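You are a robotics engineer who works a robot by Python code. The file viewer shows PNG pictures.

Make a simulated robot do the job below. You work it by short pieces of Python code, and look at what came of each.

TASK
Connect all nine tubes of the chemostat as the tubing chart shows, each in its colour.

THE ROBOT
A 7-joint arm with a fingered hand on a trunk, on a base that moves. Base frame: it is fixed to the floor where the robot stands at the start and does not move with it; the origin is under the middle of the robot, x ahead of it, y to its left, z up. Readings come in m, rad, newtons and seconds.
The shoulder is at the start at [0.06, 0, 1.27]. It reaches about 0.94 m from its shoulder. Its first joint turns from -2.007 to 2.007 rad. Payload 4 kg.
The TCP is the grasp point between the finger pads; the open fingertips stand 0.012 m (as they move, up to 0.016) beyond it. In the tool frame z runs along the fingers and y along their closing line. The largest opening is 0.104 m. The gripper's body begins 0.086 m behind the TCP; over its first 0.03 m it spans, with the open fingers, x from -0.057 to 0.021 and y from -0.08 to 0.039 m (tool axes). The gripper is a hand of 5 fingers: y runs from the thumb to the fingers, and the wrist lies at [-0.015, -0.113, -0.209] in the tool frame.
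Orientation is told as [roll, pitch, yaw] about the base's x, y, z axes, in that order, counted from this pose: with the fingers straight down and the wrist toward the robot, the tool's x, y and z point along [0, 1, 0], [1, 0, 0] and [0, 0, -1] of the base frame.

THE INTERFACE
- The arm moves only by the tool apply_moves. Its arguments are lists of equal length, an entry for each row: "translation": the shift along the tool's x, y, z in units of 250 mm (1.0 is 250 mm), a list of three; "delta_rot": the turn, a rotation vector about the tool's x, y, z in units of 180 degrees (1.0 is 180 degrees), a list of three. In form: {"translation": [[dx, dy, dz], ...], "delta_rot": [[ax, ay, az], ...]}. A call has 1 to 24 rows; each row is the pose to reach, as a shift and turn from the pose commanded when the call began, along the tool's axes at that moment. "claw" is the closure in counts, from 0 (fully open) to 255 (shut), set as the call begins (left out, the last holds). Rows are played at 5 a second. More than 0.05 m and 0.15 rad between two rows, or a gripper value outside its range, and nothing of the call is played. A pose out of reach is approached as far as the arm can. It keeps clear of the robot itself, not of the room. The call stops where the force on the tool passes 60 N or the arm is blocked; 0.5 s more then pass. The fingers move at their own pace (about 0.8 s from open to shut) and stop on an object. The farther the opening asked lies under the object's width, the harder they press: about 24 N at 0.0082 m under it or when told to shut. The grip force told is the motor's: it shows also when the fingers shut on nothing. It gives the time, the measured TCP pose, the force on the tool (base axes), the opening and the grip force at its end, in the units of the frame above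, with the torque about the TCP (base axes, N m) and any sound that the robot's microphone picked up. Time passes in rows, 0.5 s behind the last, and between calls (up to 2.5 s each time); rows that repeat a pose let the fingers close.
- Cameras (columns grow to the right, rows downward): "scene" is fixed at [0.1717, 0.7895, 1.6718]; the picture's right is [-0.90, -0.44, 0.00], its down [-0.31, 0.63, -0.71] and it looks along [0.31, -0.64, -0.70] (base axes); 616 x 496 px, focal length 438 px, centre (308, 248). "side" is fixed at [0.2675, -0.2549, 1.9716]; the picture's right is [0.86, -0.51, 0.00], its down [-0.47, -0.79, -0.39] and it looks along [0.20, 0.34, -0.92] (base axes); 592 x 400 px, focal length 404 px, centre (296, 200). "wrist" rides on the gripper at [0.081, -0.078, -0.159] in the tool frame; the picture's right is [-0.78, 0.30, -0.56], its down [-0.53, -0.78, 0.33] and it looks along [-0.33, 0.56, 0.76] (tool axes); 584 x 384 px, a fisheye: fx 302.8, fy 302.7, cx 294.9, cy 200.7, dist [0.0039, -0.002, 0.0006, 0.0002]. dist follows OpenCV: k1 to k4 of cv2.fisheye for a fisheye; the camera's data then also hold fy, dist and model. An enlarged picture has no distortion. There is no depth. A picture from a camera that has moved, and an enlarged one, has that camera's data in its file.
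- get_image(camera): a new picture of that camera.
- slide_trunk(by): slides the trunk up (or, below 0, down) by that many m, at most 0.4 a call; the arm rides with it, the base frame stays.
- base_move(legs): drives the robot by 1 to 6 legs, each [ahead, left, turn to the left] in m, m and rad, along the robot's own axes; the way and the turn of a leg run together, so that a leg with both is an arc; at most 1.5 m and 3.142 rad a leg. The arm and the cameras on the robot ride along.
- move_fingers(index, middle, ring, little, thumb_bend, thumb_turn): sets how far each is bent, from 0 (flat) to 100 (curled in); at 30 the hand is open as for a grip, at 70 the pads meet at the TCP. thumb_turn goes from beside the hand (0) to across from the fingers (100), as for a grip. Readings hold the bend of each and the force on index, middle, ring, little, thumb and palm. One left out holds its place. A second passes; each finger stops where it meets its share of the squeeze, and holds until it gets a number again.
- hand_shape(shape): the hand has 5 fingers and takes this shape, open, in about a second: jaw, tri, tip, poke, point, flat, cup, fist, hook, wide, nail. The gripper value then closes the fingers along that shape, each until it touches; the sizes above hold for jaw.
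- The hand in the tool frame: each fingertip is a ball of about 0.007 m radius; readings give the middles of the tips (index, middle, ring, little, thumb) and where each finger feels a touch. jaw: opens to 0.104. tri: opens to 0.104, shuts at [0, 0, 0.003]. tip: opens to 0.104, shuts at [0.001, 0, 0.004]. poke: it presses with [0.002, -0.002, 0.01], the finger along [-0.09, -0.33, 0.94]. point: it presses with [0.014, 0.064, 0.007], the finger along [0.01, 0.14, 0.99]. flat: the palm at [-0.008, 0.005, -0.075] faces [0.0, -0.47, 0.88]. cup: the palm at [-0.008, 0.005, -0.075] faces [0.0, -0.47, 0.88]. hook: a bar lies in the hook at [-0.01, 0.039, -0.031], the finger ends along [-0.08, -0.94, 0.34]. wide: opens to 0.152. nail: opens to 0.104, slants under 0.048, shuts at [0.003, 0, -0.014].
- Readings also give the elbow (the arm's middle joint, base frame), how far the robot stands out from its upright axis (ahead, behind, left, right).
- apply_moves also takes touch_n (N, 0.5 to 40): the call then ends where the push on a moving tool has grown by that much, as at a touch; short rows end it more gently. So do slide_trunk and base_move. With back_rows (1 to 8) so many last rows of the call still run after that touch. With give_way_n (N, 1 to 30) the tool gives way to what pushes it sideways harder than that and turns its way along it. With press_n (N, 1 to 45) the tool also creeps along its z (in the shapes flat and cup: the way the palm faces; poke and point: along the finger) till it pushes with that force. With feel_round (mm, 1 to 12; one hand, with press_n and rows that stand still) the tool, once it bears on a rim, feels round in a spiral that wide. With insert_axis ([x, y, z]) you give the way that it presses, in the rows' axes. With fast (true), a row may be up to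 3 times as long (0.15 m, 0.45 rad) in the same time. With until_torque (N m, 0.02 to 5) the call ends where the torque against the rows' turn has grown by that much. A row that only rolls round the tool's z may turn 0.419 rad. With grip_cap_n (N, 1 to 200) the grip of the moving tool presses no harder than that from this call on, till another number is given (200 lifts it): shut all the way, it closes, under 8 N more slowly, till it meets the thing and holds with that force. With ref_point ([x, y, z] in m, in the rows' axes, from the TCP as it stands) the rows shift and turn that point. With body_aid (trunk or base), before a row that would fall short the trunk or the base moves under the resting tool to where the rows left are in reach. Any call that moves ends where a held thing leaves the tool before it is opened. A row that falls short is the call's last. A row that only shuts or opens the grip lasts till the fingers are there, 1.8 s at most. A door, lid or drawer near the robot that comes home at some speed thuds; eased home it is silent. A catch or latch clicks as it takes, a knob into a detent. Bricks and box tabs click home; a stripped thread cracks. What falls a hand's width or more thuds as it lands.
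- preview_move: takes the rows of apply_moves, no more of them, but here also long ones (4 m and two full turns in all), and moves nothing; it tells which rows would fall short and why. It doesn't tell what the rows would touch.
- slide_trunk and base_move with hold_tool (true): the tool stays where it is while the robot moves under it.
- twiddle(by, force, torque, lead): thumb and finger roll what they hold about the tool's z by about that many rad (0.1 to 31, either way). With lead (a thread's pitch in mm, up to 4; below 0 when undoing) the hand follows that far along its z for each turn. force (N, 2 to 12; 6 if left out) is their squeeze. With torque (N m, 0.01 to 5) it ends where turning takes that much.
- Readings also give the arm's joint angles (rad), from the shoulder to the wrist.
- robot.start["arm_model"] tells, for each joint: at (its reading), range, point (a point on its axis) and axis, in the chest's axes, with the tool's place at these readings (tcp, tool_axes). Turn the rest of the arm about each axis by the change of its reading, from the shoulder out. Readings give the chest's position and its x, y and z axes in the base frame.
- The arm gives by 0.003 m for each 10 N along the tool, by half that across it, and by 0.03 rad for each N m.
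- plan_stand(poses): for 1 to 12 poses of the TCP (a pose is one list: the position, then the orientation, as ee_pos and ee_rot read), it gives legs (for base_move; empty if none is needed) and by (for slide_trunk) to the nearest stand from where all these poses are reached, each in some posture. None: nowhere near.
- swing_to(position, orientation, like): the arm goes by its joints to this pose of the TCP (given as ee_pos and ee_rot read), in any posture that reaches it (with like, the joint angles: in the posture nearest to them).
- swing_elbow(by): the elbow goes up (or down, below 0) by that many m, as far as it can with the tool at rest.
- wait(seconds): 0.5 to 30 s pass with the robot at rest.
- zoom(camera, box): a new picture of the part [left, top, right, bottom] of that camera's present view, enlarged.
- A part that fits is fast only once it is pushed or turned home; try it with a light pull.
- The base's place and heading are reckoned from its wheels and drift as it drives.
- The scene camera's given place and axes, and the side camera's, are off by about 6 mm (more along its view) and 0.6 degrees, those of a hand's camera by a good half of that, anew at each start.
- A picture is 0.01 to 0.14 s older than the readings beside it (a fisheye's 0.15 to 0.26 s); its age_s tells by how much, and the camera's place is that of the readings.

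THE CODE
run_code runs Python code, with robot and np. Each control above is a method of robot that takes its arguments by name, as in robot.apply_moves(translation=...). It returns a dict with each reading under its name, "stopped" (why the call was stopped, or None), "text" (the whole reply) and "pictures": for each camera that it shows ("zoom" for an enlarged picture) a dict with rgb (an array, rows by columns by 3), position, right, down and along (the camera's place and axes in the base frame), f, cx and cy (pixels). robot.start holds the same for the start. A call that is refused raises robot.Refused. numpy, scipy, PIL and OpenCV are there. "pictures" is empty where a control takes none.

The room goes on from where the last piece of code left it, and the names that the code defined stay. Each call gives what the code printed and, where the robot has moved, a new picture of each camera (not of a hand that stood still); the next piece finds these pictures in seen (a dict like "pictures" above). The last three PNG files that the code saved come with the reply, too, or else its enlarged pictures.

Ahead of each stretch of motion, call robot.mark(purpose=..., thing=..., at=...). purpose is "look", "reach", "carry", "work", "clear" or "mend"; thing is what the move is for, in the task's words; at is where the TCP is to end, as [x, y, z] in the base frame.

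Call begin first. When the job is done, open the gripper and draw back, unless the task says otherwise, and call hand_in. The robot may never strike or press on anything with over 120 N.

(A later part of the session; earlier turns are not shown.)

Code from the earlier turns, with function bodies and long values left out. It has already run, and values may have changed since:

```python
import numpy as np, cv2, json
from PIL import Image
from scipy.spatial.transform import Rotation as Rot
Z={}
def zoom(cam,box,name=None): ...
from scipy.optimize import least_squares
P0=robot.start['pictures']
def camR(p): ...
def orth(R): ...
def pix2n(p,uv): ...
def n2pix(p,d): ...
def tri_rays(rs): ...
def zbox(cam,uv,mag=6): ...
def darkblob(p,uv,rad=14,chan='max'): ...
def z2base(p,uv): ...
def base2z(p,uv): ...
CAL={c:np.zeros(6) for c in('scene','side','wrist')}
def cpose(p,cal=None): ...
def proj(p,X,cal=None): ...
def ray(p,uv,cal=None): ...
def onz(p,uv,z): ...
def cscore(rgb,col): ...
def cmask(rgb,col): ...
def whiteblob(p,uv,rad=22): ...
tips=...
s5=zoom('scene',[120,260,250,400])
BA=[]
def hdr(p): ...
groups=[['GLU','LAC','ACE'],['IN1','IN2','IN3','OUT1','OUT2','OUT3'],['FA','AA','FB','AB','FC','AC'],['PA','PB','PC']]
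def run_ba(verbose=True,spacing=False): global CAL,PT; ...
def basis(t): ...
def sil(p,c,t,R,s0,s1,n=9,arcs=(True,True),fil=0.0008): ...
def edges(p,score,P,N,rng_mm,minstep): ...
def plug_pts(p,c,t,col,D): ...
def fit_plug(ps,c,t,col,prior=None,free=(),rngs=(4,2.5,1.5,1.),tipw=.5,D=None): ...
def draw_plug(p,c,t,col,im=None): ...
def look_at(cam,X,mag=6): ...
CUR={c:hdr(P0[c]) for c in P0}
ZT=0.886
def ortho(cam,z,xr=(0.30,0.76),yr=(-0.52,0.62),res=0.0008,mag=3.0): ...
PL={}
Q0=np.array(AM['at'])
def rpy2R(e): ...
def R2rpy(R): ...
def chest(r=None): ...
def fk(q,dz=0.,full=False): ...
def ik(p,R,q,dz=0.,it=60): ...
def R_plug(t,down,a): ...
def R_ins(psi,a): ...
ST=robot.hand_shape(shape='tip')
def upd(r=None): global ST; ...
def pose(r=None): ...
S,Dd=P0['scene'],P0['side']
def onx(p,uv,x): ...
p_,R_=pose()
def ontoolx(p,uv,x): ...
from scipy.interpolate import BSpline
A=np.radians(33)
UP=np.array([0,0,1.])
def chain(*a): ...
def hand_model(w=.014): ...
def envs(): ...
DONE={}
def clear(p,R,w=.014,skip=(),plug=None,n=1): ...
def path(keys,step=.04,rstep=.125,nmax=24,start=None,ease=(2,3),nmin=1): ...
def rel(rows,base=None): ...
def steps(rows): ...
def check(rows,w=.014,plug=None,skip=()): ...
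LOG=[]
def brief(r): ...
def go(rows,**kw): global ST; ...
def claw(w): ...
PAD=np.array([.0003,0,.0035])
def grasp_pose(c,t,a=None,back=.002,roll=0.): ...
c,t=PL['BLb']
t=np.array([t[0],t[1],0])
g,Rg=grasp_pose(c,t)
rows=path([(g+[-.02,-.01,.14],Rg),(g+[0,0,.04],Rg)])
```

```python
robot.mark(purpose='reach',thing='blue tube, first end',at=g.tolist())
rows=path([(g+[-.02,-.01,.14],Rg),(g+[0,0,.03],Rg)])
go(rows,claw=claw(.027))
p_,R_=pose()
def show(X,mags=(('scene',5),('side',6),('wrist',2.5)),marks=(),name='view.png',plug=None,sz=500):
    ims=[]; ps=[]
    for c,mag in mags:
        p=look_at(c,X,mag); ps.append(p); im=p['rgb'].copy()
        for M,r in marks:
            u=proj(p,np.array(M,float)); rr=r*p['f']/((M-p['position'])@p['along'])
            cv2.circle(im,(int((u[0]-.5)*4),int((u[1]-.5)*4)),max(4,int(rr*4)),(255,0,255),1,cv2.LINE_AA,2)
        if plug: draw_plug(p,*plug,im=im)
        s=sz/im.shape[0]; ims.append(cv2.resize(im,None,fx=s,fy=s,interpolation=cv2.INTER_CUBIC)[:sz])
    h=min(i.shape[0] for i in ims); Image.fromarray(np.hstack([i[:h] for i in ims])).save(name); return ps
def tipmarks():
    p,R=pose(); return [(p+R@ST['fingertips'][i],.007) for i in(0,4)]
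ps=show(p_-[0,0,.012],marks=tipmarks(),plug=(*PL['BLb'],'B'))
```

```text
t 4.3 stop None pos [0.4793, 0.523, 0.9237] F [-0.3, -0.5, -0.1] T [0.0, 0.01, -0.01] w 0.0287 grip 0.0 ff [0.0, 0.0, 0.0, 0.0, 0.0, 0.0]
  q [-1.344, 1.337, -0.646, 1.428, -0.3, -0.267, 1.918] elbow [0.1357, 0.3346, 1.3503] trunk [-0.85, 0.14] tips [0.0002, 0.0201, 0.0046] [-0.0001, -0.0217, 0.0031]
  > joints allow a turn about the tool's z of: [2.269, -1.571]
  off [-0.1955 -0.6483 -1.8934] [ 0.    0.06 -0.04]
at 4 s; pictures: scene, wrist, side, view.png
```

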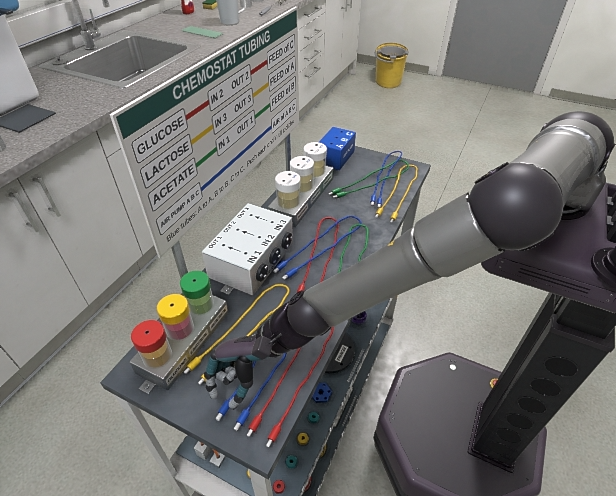

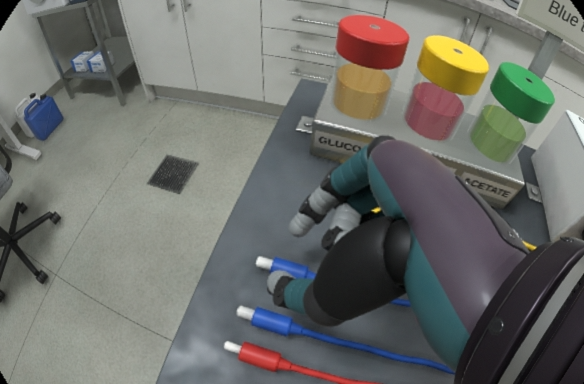

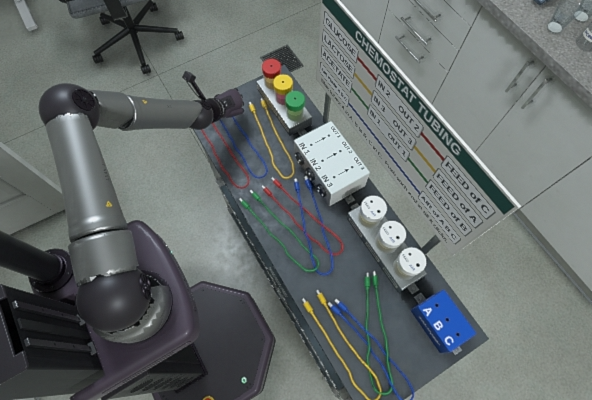

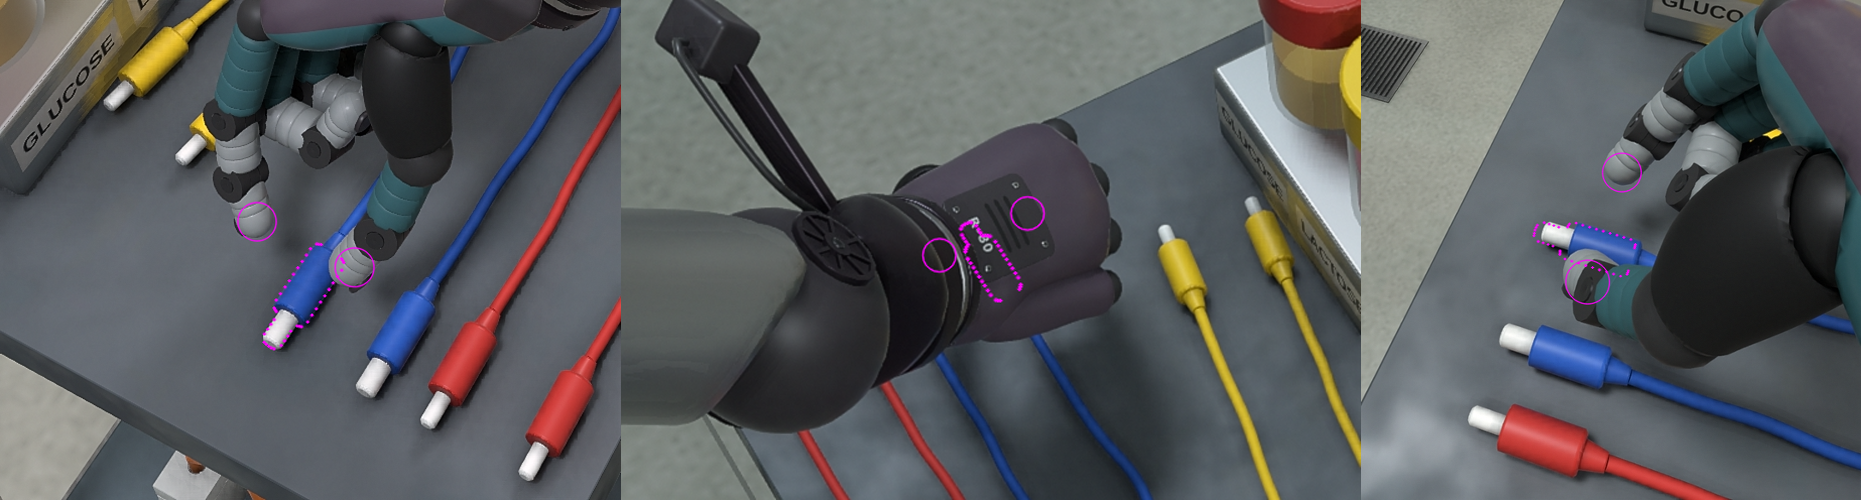

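```python
r=robot.get_image(camera='wrist'); print([k for k in r if k!='pictures'], r.get('ee_pos'), r.get('time'))
BA=[b for b in BA if b[0] not in tips]
def add_plug_obs(n,p,ct=None,sig=.2,col=None):
    c,t=ct or PL[n]; c0=c.copy()
    c,t,i=fit_plug([p],c,t,col or n[0],prior=lambda c,t:np.r_[(c-c0)/.004,t[2]/.02])
    if i['inl']<24: print('poor',n,p['cam'],i); return
    scl=p['f']/np.linalg.norm(c-p['position'])/1000
    BA.append((n,hdr(p),proj(p,c),sig*scl))
for n,d in tips.items():
    for zn in d: add_plug_obs(n,Z[zn])
def add_hole_obs(names,cam='wrist',mag=6,sig=.15):
    for n in names:
        p=look_at(cam,PT[n],mag); u=proj(p,PT[n]); scl=p['f']/np.linalg.norm(PT[n]-p['position'])/1000
        rad=int(max(12,7*scl))
        if not(2*rad<u[0]<p['rgb'].shape[1]-2*rad and 2*rad<u[1]<p['rgb'].shape[0]-2*rad): print('edge',n); continue
        c,ar=darkblob(p,u,rad); print(n,cam,'off mm',((c-u)/scl).round(2),'area',round(ar/scl**2,1))
        BA.append((n,hdr(p),c,sig*scl)); Z['o_'+n]=(p,c)
add_hole_obs(['GLU','LAC','ACE'])
for n in('BLa','RLb'): add_plug_obs(n,look_at('wrist',PL[n][0],4))
run_ba(spacing=True)
for n in('GLU','IN1','AC','PC','BLb','BLa'): print(n,PT[n])
ps=show(p_-[0,0,.012],marks=tipmarks(),plug=(PT['BLb'],PL['BLb'][1],'B'))
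```

```text
['stopped', 'text', 'taken'] None None
GLU wrist off mm [3.32 0.84] area 24.5
LAC wrist off mm [3.55 0.79] area 31.1
ACE wrist off mm [4.38 0.87] area 39.9
scene [ 0.4326 -0.2073 -0.0975] [-4.8296  4.9155  0.2232]
side [-0.2807  0.1342  0.0812] [ 0.925   1.3302 -3.9916]
wrist [-0.2428 -0.2015  0.5129] [0.2678 1.9762 4.6925]
rms 0.3631145374708687 [('YLa', 'wrist', np.float64(1.6)), ('YLb', 'wrist', np.float64(1.3)), ('YLb', 'scene', np.float64(1.0)), ('YLa', 'scene', np.float64(1.0)), ('GLU', 'wrist', np.float64(1.0)), ('YLa', 'side', np.float64(0.6))]
GLU [0.6432 0.5087 1.0055]
IN1 [0.613  0.2288 0.9716]
AC [ 0.6456 -0.2092  1.0057]
PC [ 0.6423 -0.3911  0.9568]
BLb [0.4814 0.526  0.8883]
BLa [0.4414 0.5261 0.8883]
at 4 s; pictures: view.png
```

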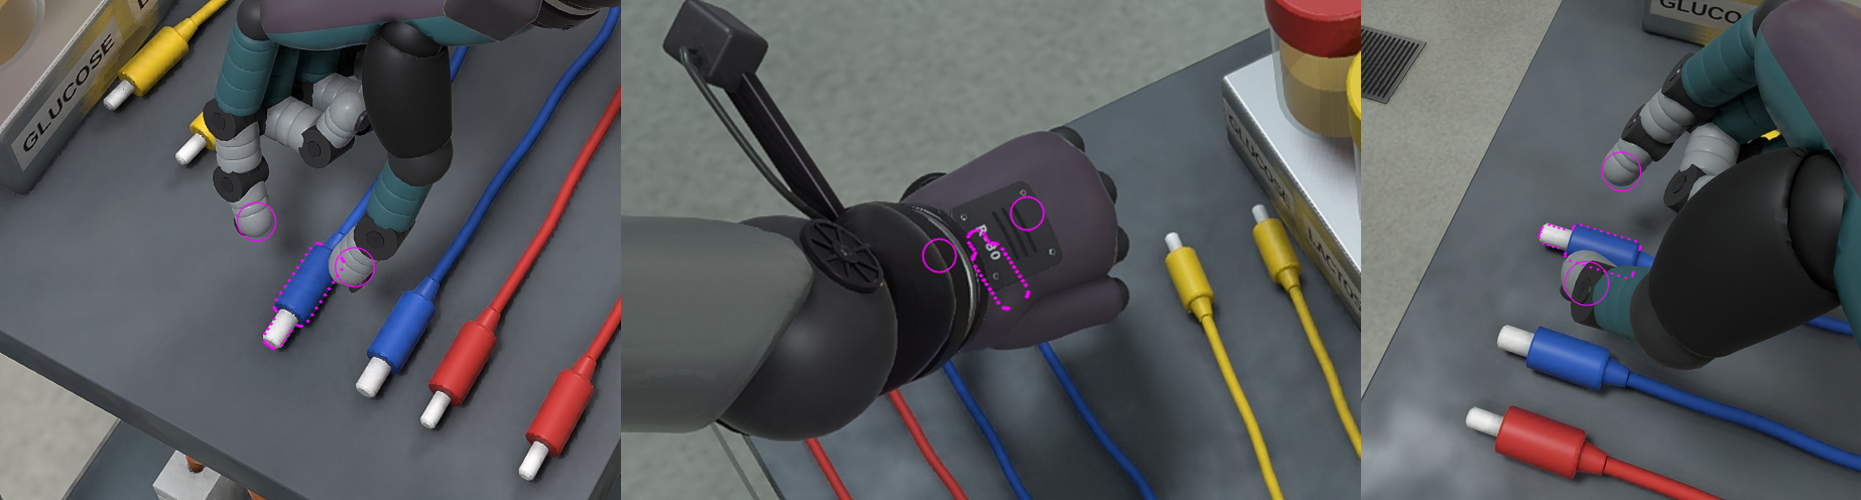

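```python
def camtool():
    p,R=pose(); w=CUR['wrist']; return R.T@(w['position']-p),Rot.from_matrix(R.T@orth(camR(w))).as_rotvec()
print(camtool(), (lambda p,R,w:(R.T@(w['position']-p),Rot.from_matrix(R.T@orth(camR(w))).as_rotvec()))(*pose(robot.start),P0['wrist']))
c=np.array([0.4808,0.5265,0.8883]); g,Rg=grasp_pose(c,[0,1,0])
p_,R_=pose()
zs=list(np.linspace(p_[2],0.899,6)[1:])+list(np.arange(0.8975,0.889,-.0015))
rows=[(np.r_[p_[:2]+(g[:2]-p_[:2])*min(1,(i+1)/3),z],Rg) for i,z in enumerate(zs)]
go(rows,touch_n=2.5)
ps=show(pose()[0],marks=tipmarks(),plug=(PT['BLb'],PL['BLb'][1],'B'))
```

```text
(array([ 0.0828, -0.077 , -0.1579]), array([-0.6753,  0.6689,  2.5074])) (array([ 0.082 , -0.0787, -0.1573]), array([-0.6726,  0.6731,  2.5072]))
t 6.8 stop None pos [0.4805, 0.5228, 0.8923] F [-0.3, -1.0, 2.1] T [-0.05, 0.01, 0.0] w 0.0287 grip 0.1 ff [0.0, 0.0, 0.0, 0.0, 1.5, 0.0]
  q [-1.349, 1.433, -0.67, 1.372, -0.26, -0.288, 1.948] elbow [0.1385, 0.3382, 1.3177] trunk [-0.85, 0.14] tips [0.0002, 0.0201, 0.0046] [-0.0001, -0.0217, 0.0031]
  > touch: [-, -, -, -, [-0.0054, -0.0237, 0.011]]
  > joints allow a turn about the tool's z of: [2.094, -1.047]
  off [-0.3     0.4578  2.3   ] [ 0.    0.06 -0.17]
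at 7 s; pictures: scene, wrist, side, view.png
```

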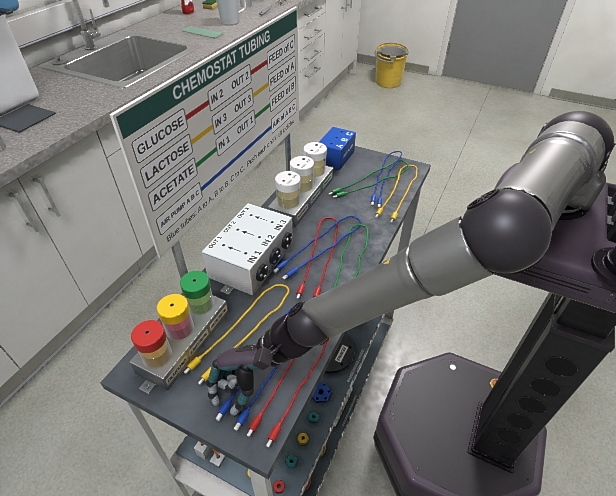

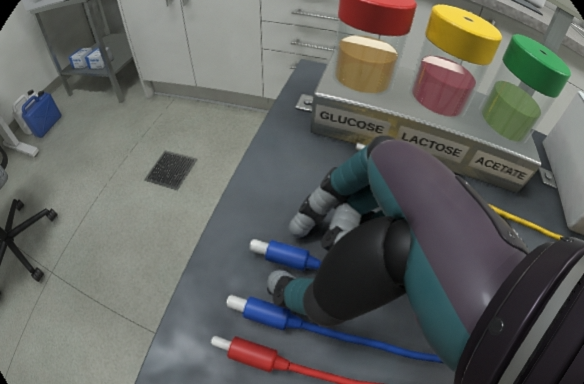

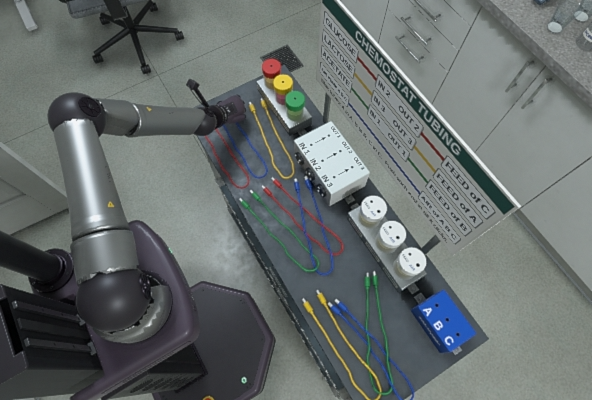

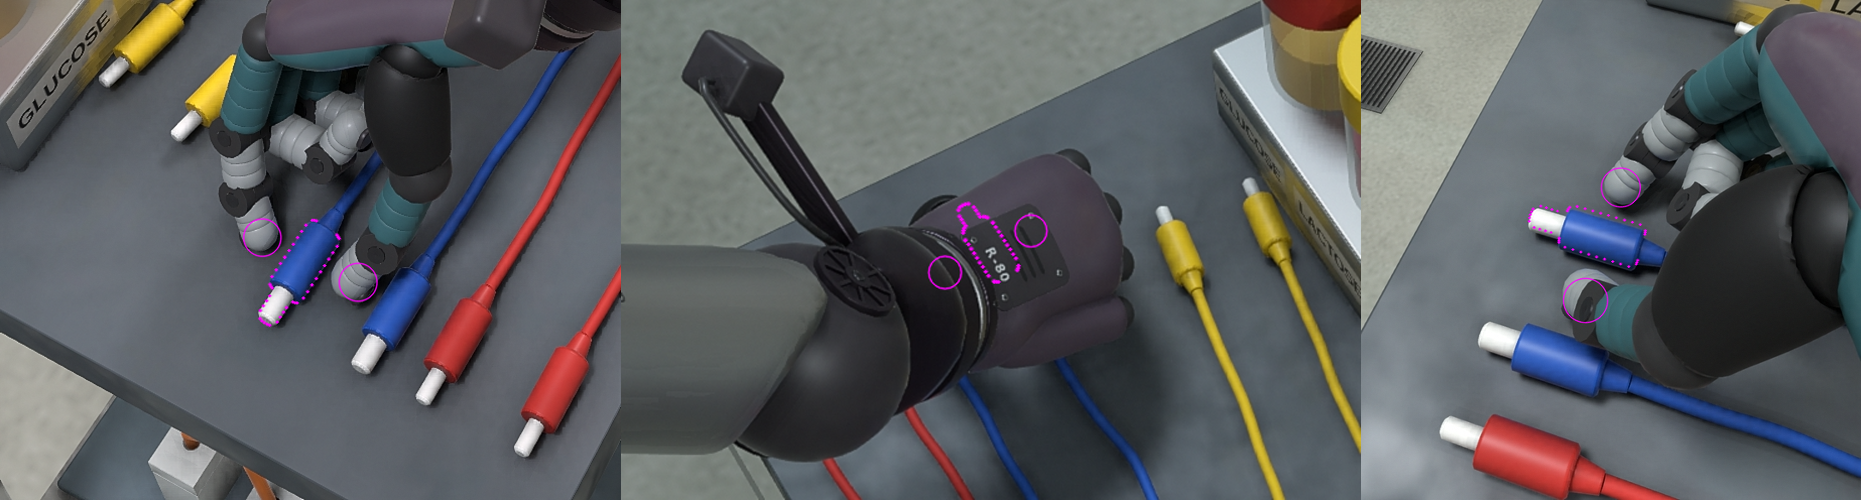

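```python
ZT=0.8808
def grip(c=255,**kw):
    global ST
    ST=robot.apply_moves(translation=[[0,0,0]],delta_rot=[[0,0,0]],claw=c,**kw); LOG.append({k:v for k,v in ST.items() if k!='pictures'}); brief(ST); upd()
grip()
ps=show(pose()[0],marks=tipmarks(),plug=(PT['BLb'],PL['BLb'][1],'B'))
print(camtool())
```

```text
t 7.7 stop None pos [0.48, 0.5233, 0.8923] F [-0.6, 0.4, 2.9] T [0.02, 0.05, 0.03] w 0.0125 grip 0.1 ff [1.2, 0.1, 0.0, 0.0, 2.3, 0.1]
  q [-1.351, 1.435, -0.67, 1.37, -0.26, -0.286, 1.948] elbow [0.1385, 0.3382, 1.3177] trunk [-0.85, 0.14] tips [0.0013, 0.0119, 0.0039] [0.0008, -0.0155, 0.0029]
  > mean force: [0.22, -0.01, 2.51]
  > touch: [[-0.0026, 0.0105, 0.0089], -, -, -, [-0.0039, -0.0155, 0.0109]]
  > joints allow a turn about the tool's z of: [2.094, -1.047]
(array([ 0.0817, -0.0772, -0.1581]), array([-0.6749,  0.6681,  2.5052]))
at 8 s; pictures: scene, wrist, side, view.png
```

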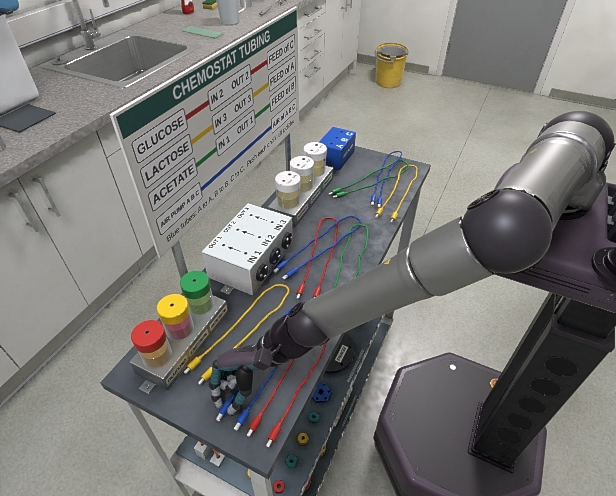

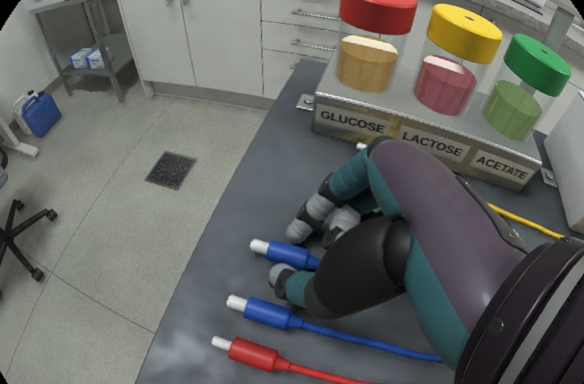

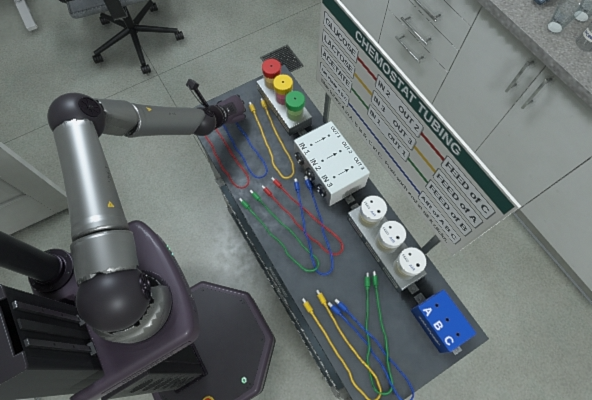

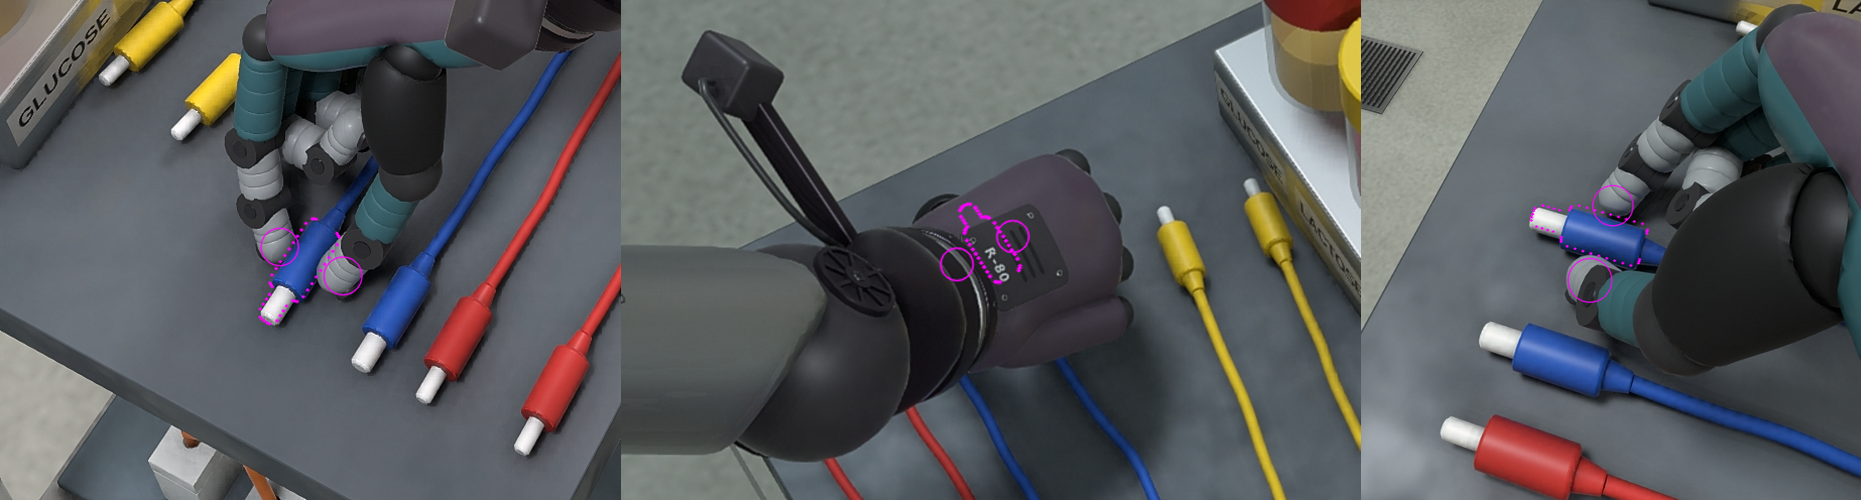

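```python
def rd(s=.5):
    global ST
    ST=robot.wait(seconds=s); LOG.append({k:v for k,v in ST.items() if k!='pictures'}); brief(ST); upd()
rd()
ps=show(pose()[0],marks=tipmarks(),mags=(('scene',6),('wrist',4)),sz=600)
```

```text
t 8.2 stop None pos [0.4801, 0.5232, 0.8921] F [0.2, -0.1, 3.1] T [0.04, 0.04, -0.02] w 0.0096 grip 24.0 ff [15.3, 0.0, 0.0, 0.1, 15.9, 0.1]
  q [-1.349, 1.433, -0.67, 1.37, -0.26, -0.288, 1.948] elbow [0.1385, 0.3382, 1.3177] trunk [-0.85, 0.14] tips [0.0008, 0.0076, 0.0027] [0.0003, -0.0131, 0.0022]
  > mean force: [-0.12, 0.35, 3.17]
  > touch: [[0.0006, 0.0046, 0.0053], -, -, -, [-0.0002, -0.0082, 0.004]]
at 8 s; pictures: scene, wrist, side, view.png
```

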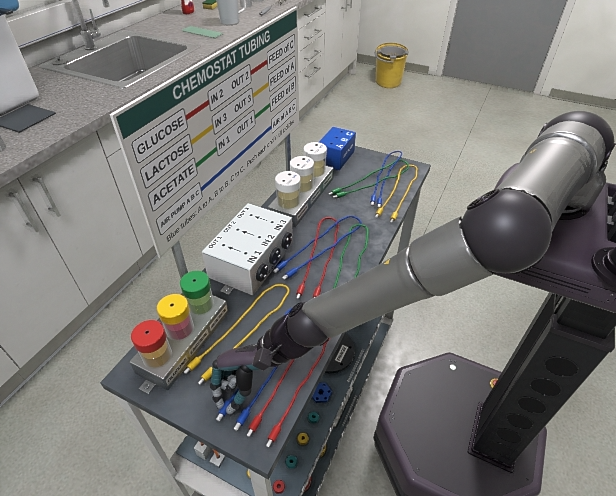

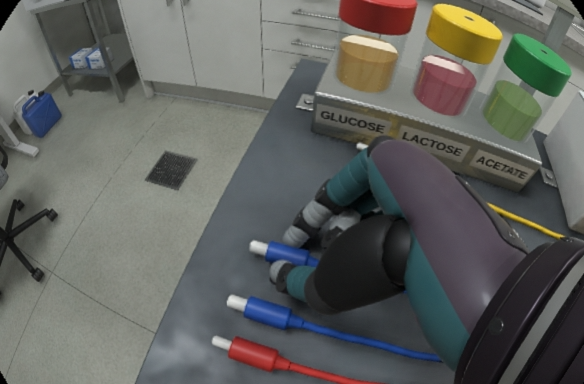

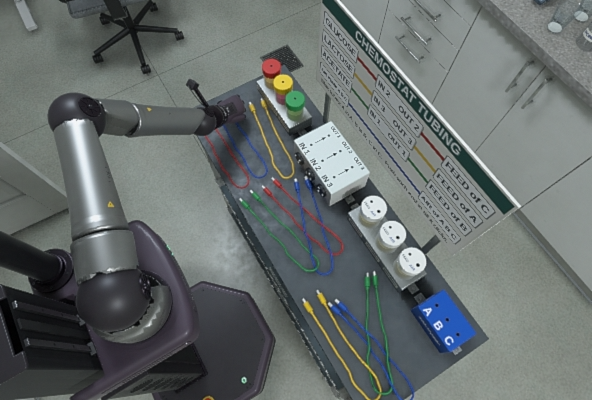

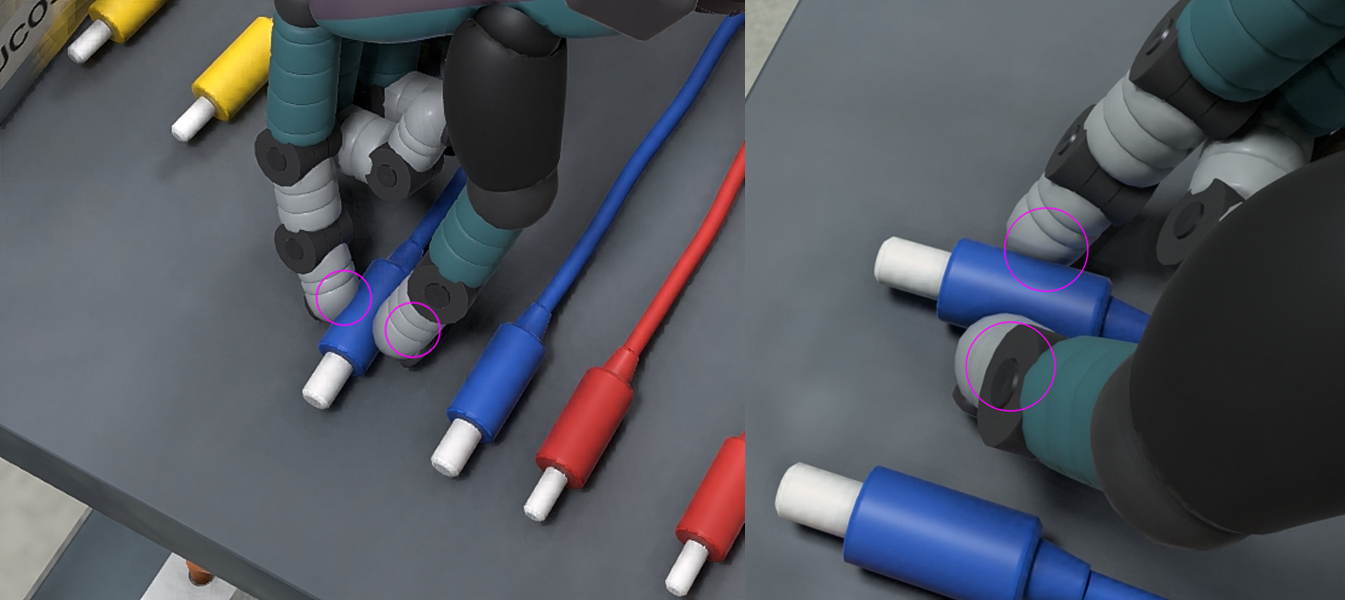

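```python
HELD={}
def measure_held(col,cams=('scene','side','wrist'),guess=None,verbose=True,name='view.png',rngs=(4,2.5,1.5,1.)):
    p,R=pose(); c0,t0=guess or (HELD['c'],HELD['t']); c,t=p+R@c0,R@t0
    ps=[look_at(k,c+.006*t,6 if k!='wrist' else 4) for k in cams]
    cw=c.copy()
    c,t,i=fit_plug(ps,c,t,col,prior=lambda c,t:np.r_[(c-cw)/.003],rngs=rngs)
    ims=[cv2.resize(draw_plug(q,c,t,col),None,fx=560/q['rgb'].shape[0],fy=560/q['rgb'].shape[0],interpolation=cv2.INTER_CUBIC)[:559] for q in ps]
    Image.fromarray(np.hstack(ims)).save(name)
    ct,tt=R.T@(c-p),R.T@t
    print('plug in tool',ct*1000,'a',np.degrees(np.arctan2(tt[2],tt[0])).round(1),'side',np.degrees(np.arcsin(tt[1])).round(1),'| inl',i['inl'],i['n'],round(i['rms'],2),'| world',c,t)
    HELD.update(c=ct,t=tt,col=col,cw=c,tw=t); return c,t
def ins_pose(n,psi,gap,off=(0,0,0)):
    "pose with the plug upright and its tip 'gap' over the port"
    e1=HELD['t']; e2=np.array([0,0,1.])-e1[2]*e1; e2/=np.linalg.norm(e2); ps=np.radians(psi)
    E1=-UP; E2=np.array([np.cos(ps),np.sin(ps),0]); R=np.array([E1,E2,np.cross(E1,E2)]).T@np.array([e1,e2,np.cross(e1,e2)])
    return PT[n]+off+UP*(.025+gap)-R@HELD['c'],R
def slerp(Ra,Rb,u): return Rot.from_rotvec(u*Rot.from_matrix(Rb@Ra.T).as_rotvec()).as_matrix()@Ra
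NOM=(PAD+.002*np.array([np.cos(A),0,np.sin(A)])+[0,-.002,0],np.array([np.cos(A),0,np.sin(A)]))
measure_held('B',cams=('scene','wrist'),guess=NOM)
p_,R_=pose(); h,Rh=ins_pose('AC',-35,.02)
rows=path([(p_+[0,-.005,.11],R_),(np.array([.48,.30,1.12]),slerp(R_,Rh,.3)),(np.array([.52,-.10,1.13]),slerp(R_,Rh,.9)),(h+[-.02,0,.07],Rh),(h,Rh)],step=.048)
check(rows,plug=(HELD['c'],HELD['t']))
```

```text
plug in tool [ 0.3905 -0.7423  4.6859] a 31.2 side -1.0 | inl 40 65 0.27 | world [0.4794 0.5261 0.8884] [-0.0129  0.9994  0.0308]
rows 22 steps [0.048 0.124] least clearance 0 (0.0162, 'table', 'pbody') end (0.02, 'colC', 'ptip')
every row is in reach
fingertips at the last pose, as now bent (base frame): [[0.653, -0.201, 1.049], [0.615, -0.188, 1.084], [0.612, -0.192, 1.103], [0.612, -0.193, 1.115], [0.641, -0.218, 1.049]]
at 8 s; pictures: scene, wrist, side, view.png
```

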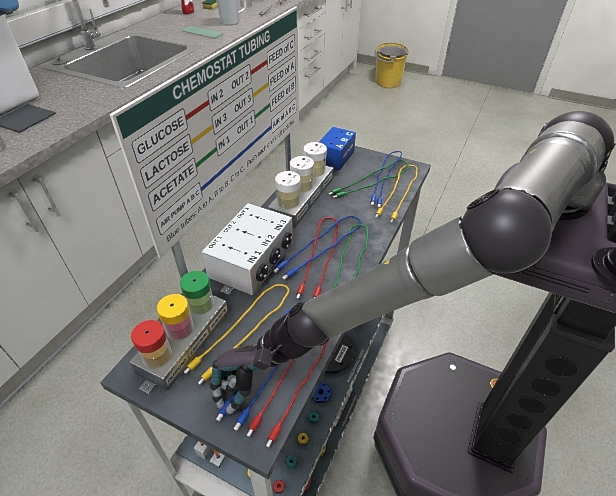

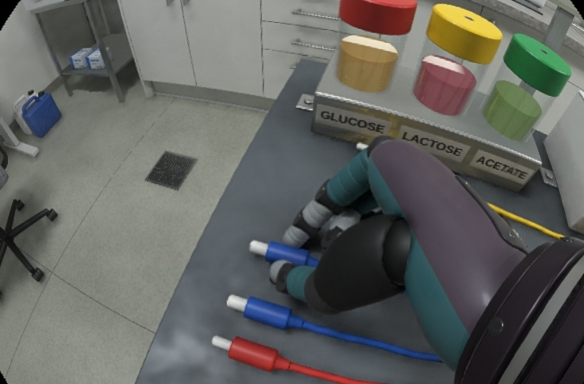

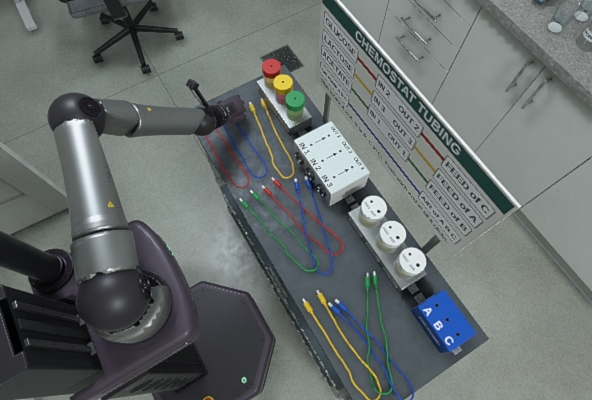

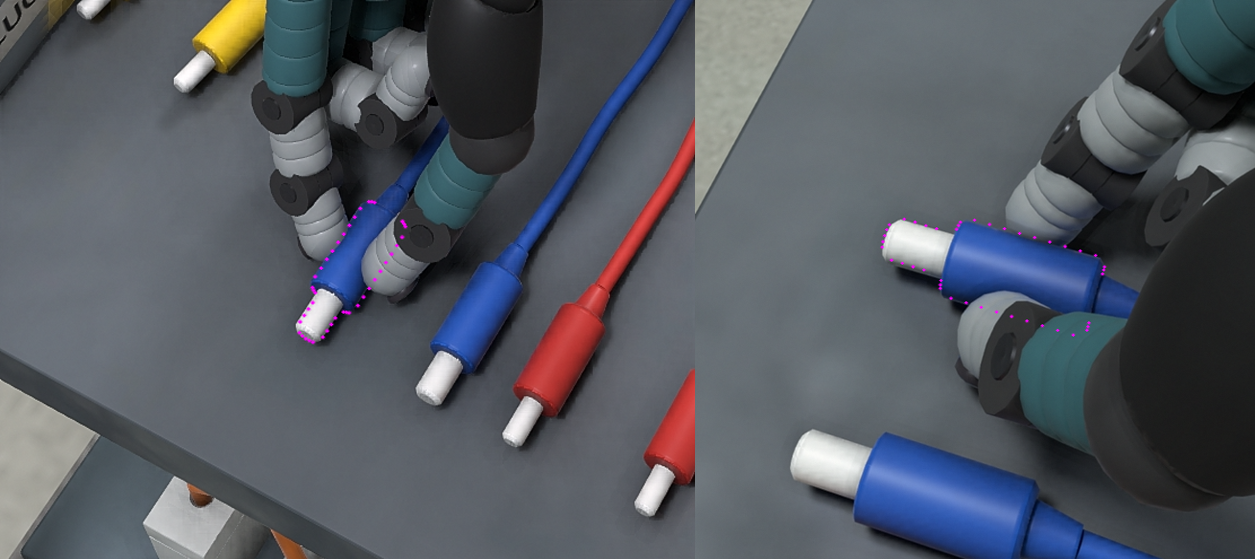

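```python
rows=path([(p_+[0,-.005,.11],R_),(np.array([.48,.30,1.12]),slerp(R_,Rh,.3)),(np.array([.52,-.10,1.13]),slerp(R_,Rh,.9)),(h+[-.02,0,.07],Rh),(h,Rh)],step=.044)
robot.mark(purpose='carry',thing='blue tube end to AIR of column C',at=(h-[0,0,.032]).tolist())
go(rows)
measure_held('B')
```

```text
t 10.1 stop stopped in row 7: the held thing left the tool; the commanded pose is now the measured one pos [0.4764, 0.4391, 1.0404] F [-0.4, 0.0, 0.3] T [0.03, -0.01, 0.01] w 0.0002 grip 19.5 ff [0.0, 0.0, 0.1, 0.0, 0.0, 0.0]
  q [-1.353, 0.956, -0.698, 1.763, -0.588, -0.255, 1.796] elbow [0.1201, 0.2774, 1.4722] trunk [-0.851, 0.139] tips [0.0023, 0.0027, 0.0041] [-0.0007, -0.0081, 0.0037]
  > joints allow a turn about the tool's z of: [2.618, -5.585]
  > stopped in row 7: the held thing left the tool; the commanded pose is now the measured one
  off [-166.4712  645.5333  -13.0908] [ 74.65  39.4  -36.63]
plug in tool [ 6.0834 -2.2751 14.1382] a -34.3 side -14.9 | inl 16 18 0.2 | world [0.4739 0.4502 1.0298] [-0.3595  0.4799  0.8003]
at 10 s; pictures: scene, wrist, side
```

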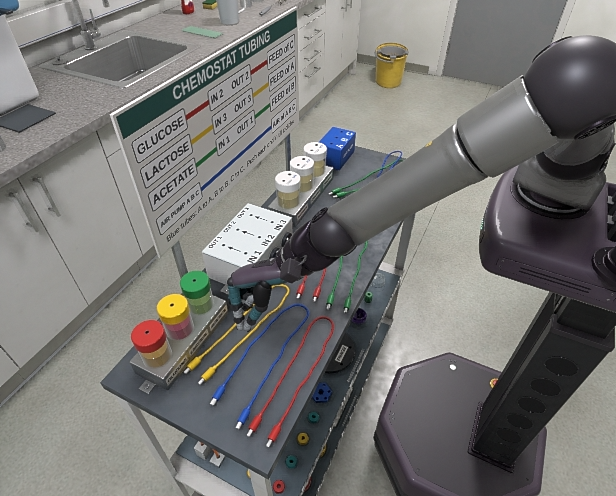

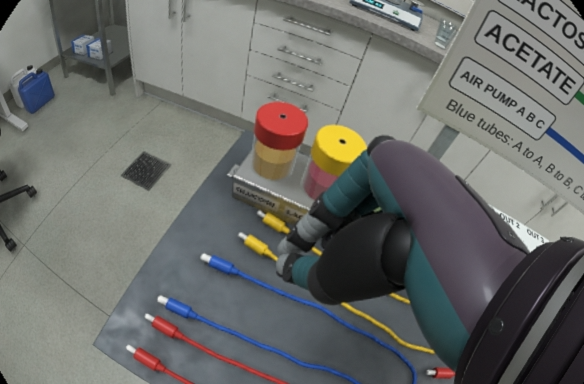

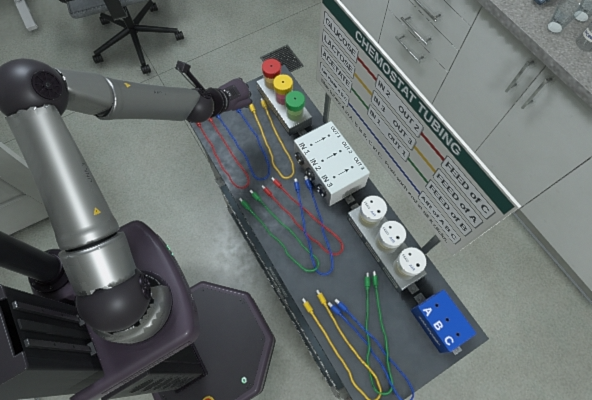

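```python
ZP=ZT+.007
def find_plug(col,c0,yaw,cams=('scene','side'),name='plug.png',flat=True,t0=None,rngs=(6,4,2.5,1.5,1.)):
    a=np.radians(yaw); t=np.array([np.sin(a),np.cos(a),0]) if t0 is None else np.array(t0); c=np.array([c0[0],c0[1],c0[2] if len(c0)>2 else ZP])
    ps=[look_at(k,c,6) for k in cams]
    c,t,i=fit_plug(ps,c,t,col,prior=(lambda c,t:[(c[2]-ZP)/.001,t[2]/.05]) if flat else None,rngs=rngs)
    ims=[cv2.resize(draw_plug(q,c,t,col),None,fx=450/q['rgb'].shape[0],fy=450/q['rgb'].shape[0],interpolation=cv2.INTER_CUBIC)[:449] for q in ps]
    if name: Image.fromarray(np.hstack(ims)).save(name)
    print('plug',c,t,'yaw',np.degrees(np.arctan2(t[0],t[1])).round(1),'inl',i['inl'],i['n'],round(i['rms'],2)); return c,t
c0=onz(CUR['scene'],(216,394.5),ZP); print(c0)
PL['BLb']=find_plug('B',c0,3,cams=('scene','wrist'))
robot.mark(purpose='mend',thing='blue tube end that slipped',at=PL['BLb'][0].tolist())
ST=robot.hand_shape(shape='nail'); brief(ST); print(ST['fingertips'],ST['bend']); upd()
```

```text
[0.5121 0.5104 0.8878]
plug [0.5089 0.5059 0.8864] [-0.0685  0.9963  0.0511] yaw -3.9 inl 64 85 0.24
t 11.2 stop None pos [0.4775, 0.4384, 1.0404] F [-0.2, -0.5, 0.3] T [0.01, -0.04, 0.0] w 0.0937 grip 0.0 ff [0.0, 0.1, 0.1, 0.0, 0.1, 0.1]
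  q [-1.353, 0.96, -0.698, 1.761, -0.585, -0.258, 1.798] elbow [0.1208, 0.2779, 1.4691] trunk [-0.851, 0.139] tips [-0.0005, 0.0541, 0.0038] [0.0005, -0.0532, 0.0024]
[[-0.0005, 0.0541, 0.0038], [-0.009, -0.004, -0.0472], [-0.0248, -0.0067, -0.0555], [-0.0353, -0.0079, -0.0627], [0.0005, -0.0532, 0.0024]] [33.0, 93.0, 96.0, 97.0, 34.0, 98.0]
at 11 s; pictures: scene, wrist, side, plug.png
```

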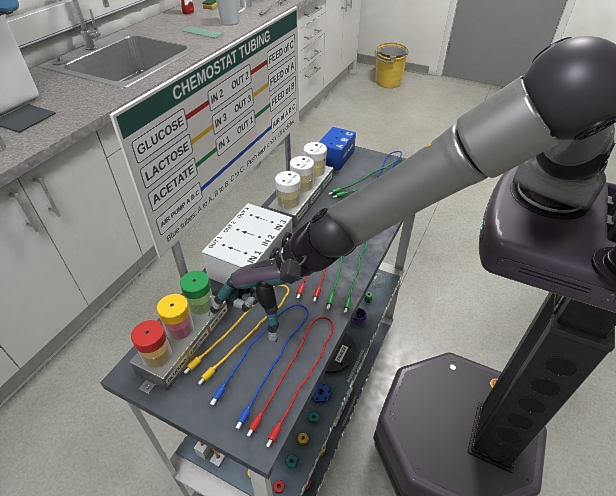

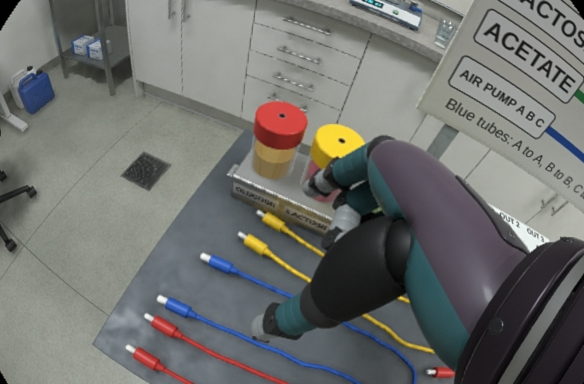

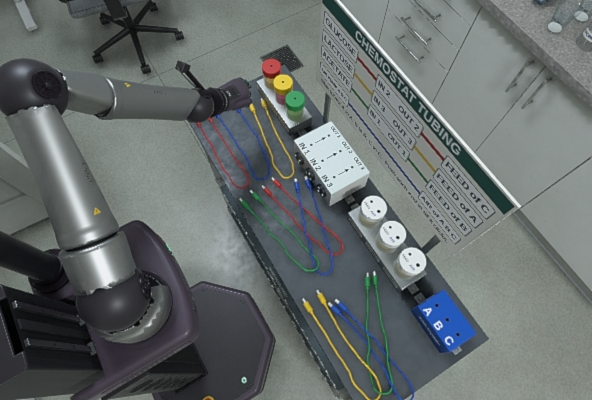

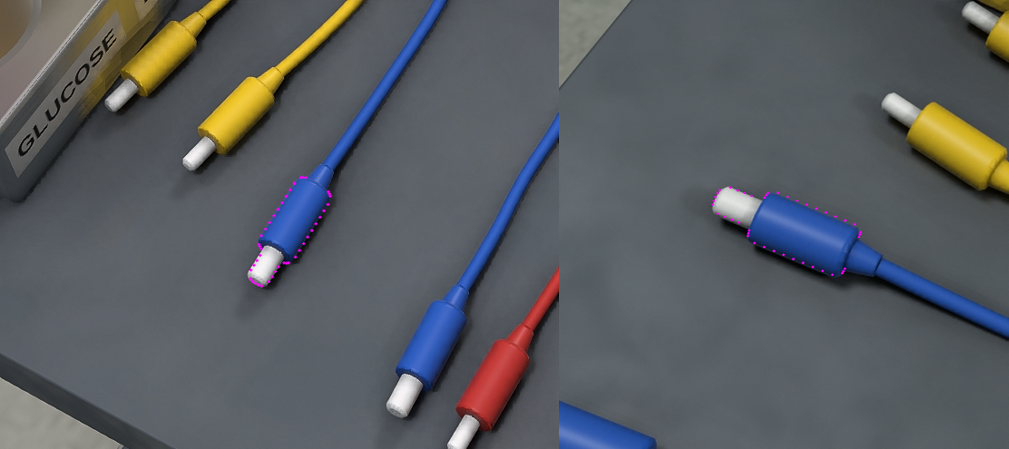

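```python
from scipy.sparse import lil_matrix
def run_ba(verbose=True):
    global CAL,PT,VIEW
    names=sorted({b[0] for b in BA if sum(1 for q in BA if q[0]==b[0])>1})
    X0=np.array([PT[m] if m in PT else tri_rays([ray(h,c) for n,h,c,s in BA if n==m])[0] for m in names])
    idx={n:i for i,n in enumerate(names)}; cams=['scene','side','wrist']
    ob=[(idx[n],h['cam'],np.array(h['position']),orth(camR(h)),pix2n(h,c),s/h['f'],n) for n,h,c,s in BA if n in idx]
    vs=[]; V=[]
    for o in ob:
        if o[1]!='wrist': V.append(-1); continue
        k=[i for i,v in enumerate(vs) if np.linalg.norm(v-o[2])<1e-5]
        if not k: vs.append(o[2]); k=[len(vs)-1]
        V.append(k[0])
    V=np.array(V); nv=len(vs); n0=18+6*nv
    I=np.array([o[0] for o in ob]); C=np.array([cams.index(o[1]) for o in ob]); O=np.array([o[2] for o in ob]); RR=np.array([o[3] for o in ob]); D=np.array([o[4] for o in ob]); S=np.array([o[5] for o in ob])
    def obres(x):
        cal=x[:18].reshape(3,6)[C]+np.r_[x[18:n0].reshape(-1,6),np.zeros((1,6))][V]; X=x[n0:].reshape(-1,3)
        dR=Rot.from_rotvec(cal[:,:3]).as_matrix()
        v=np.einsum('nji,nj->ni',RR,X[I]-O)-cal[:,3:]; v=np.einsum('nji,nj->ni',dR,v)
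        v/=np.linalg.norm(v,axis=1)[:,None]
        return (v-D)/S[:,None]
    def res(x):
        cal=x[:18].reshape(3,6); X=x[n0:].reshape(-1,3); r=[obres(x).ravel()]
        for k,s in enumerate((1,1,.55)):
            r.append(cal[k,:3]/(s*np.radians(.45))); r.append(cal[k,3:]/(s*np.array([.004,.004,.008])))
        r.append((x[18:n0].reshape(-1,6)/np.array([.0015]*3+[.0005]*3)).ravel())
        for g in groups:
            z=X[[idx[n] for n in g],2]; r.append((z-z.mean())/0.00005)
        z=X[[idx[n] for n in tips if n in idx],2]; r.append((z-z.mean())/0.0005); r.append([(z.mean()-0.8875)/.0008])
        for a,b,d in (('GLU','ACE',.14),('IN1','IN3',.12),('OUT1','OUT3',.12),('FA','FC',.164),('AA','AC',.164),('PA','PC',.08)):
            r.append([(np.linalg.norm(X[idx[a]]-X[idx[b]])-d)/0.0001])
        return np.concatenate(r)
    s=least_squares(res,np.r_[np.concatenate([CAL[c] for c in cams]),np.zeros(6*nv),X0.ravel()],x_scale=1e-3,loss='soft_l1',f_scale=2.,max_nfev=40)
    CAL={c:s.x[6*k:6*k+6] for k,c in enumerate(cams)}; PT.update({n:s.x[n0+3*i:n0+3+3*i] for n,i in idx.items()}); VIEW=s.x[18:n0].reshape(-1,6)
    e=np.linalg.norm(obres(s.x),axis=1)
    if verbose:
        for c in cams: print(c,np.degrees(CAL[c][:3]),CAL[c][3:]*1000)
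        print('views',(VIEW[-3:]*1000).round(1).tolist())
        print('rms',np.sqrt((e**2).mean()).round(2),[(ob[i][6],ob[i][1],float(round(e[i],1))) for i in np.argsort(-e)[:6]])
for n in tips:
    if n in PT and n!='BLb' and n!='GMa': PL[n]=(PT[n].copy(),PL[n][1])
add_hole_obs(['GLU','LAC'])
for n in('BLa','RLb','RLa','YLa'): add_plug_obs(n,look_at('wrist',PL[n][0],5))
run_ba()
for n in('GLU','IN1','AC','PC','BLb','BLa'): print(n,PT[n])
PL['BLb']=find_plug('B',PL['BLb'][0],-3,cams=('scene','wrist'))
```

```text
GLU wrist off mm [-1.32 -0.18] area 26.0
LAC wrist off mm [-1.4  -0.11] area 26.8
scene [ 0.4142 -0.2712 -0.2107] [-4.0705  5.3744  0.6117]
side [-0.2938  0.0746 -0.0276] [ 1.9848  0.8579 -3.0061]
wrist [-0.257  -0.2801  0.3897] [0.4147 2.5546 4.6247]
views [[0.5, -0.6, 0.2, 0.1, -0.1, 0.1], [-0.5, -0.6, -0.0, -0.4, 0.1, 0.2], [-0.5, 0.7, 0.5, 0.3, 0.0, -0.3]]
rms 1.14 [('BLa', 'wrist', 9.9), ('YLa', 'wrist', 2.0), ('YLb', 'wrist', 1.3), ('BLa', 'side', 1.1), ('RLb', 'wrist', 1.1), ('BLa', 'wrist', 1.0)]
GLU [0.6426 0.5095 1.0047]
IN1 [0.6129 0.2296 0.9708]
AC [ 0.6465 -0.2083  1.0049]
PC [ 0.6437 -0.3902  0.956 ]
BLb [0.4807 0.5264 0.8876]
BLa [0.4407 0.5262 0.8874]
plug [0.5072 0.5074 0.8885] [-0.0682  0.9961  0.0564] yaw -3.9 inl 73 86 0.19
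at 16 s; pictures: plug.png
```

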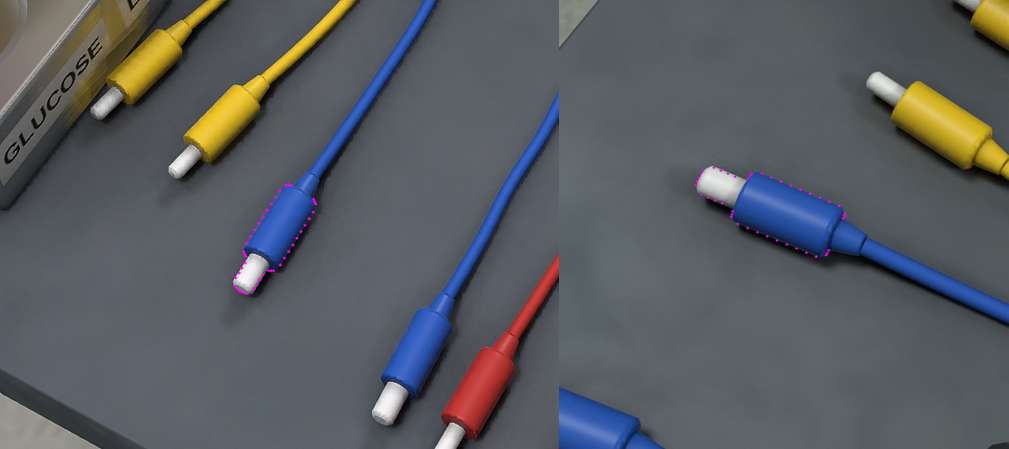

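```python
k=[i for i,b in enumerate(BA) if b[0]=='BLa' and b[1]['cam']=='wrist'][-1]; BA.pop(k)
run_ba(False)
A=np.radians(28)
c,t=PL['BLb']; c=np.array([c[0],c[1],ZP]); t=np.array([t[0],t[1],0])
PAD=np.array([.002,-.001,-.009])
g,Rg=grasp_pose(c,t,back=.001); print(g)
rows=path([(g+[0,-.005,.10],Rg),(g+[0,0,.03],Rg)])
go(rows,claw=claw(.026))
print(ST['fingertips'],ST['bend'])
ps=show(pose()[0],marks=tipmarks(),mags=(('scene',6),('wrist',3)),sz=700)
```

```text
[0.5081 0.509  0.8789]
t 20.3 stop None pos [0.5088, 0.51, 0.9093] F [-0.1, -0.3, 0.0] T [-0.03, 0.0, -0.01] w 0.0268 grip 0.1 ff [0.1, 0.1, 0.1, 0.0, 0.1, 0.1]
  q [-1.215, 1.344, -0.571, 1.342, -0.483, -0.23, 1.883] elbow [0.1798, 0.3202, 1.3473] trunk [-0.851, 0.139] tips [0.0023, 0.0196, -0.0135] [0.0018, -0.0213, -0.0152]
  > joints allow a turn about the tool's z of: [1.745, -2.443]
  off [0.7135 1.0412 0.3855] [-0.14 -0.18 -0.02]
[[0.0023, 0.0196, -0.0135], [-0.009, -0.004, -0.0472], [-0.0246, -0.0073, -0.0553], [-0.0367, -0.0096, -0.0623], [0.0018, -0.0213, -0.0152]] [71.0, 93.0, 95.0, 96.0, 50.0, 100.0]
at 20 s; pictures: scene, wrist, side, view.png
```

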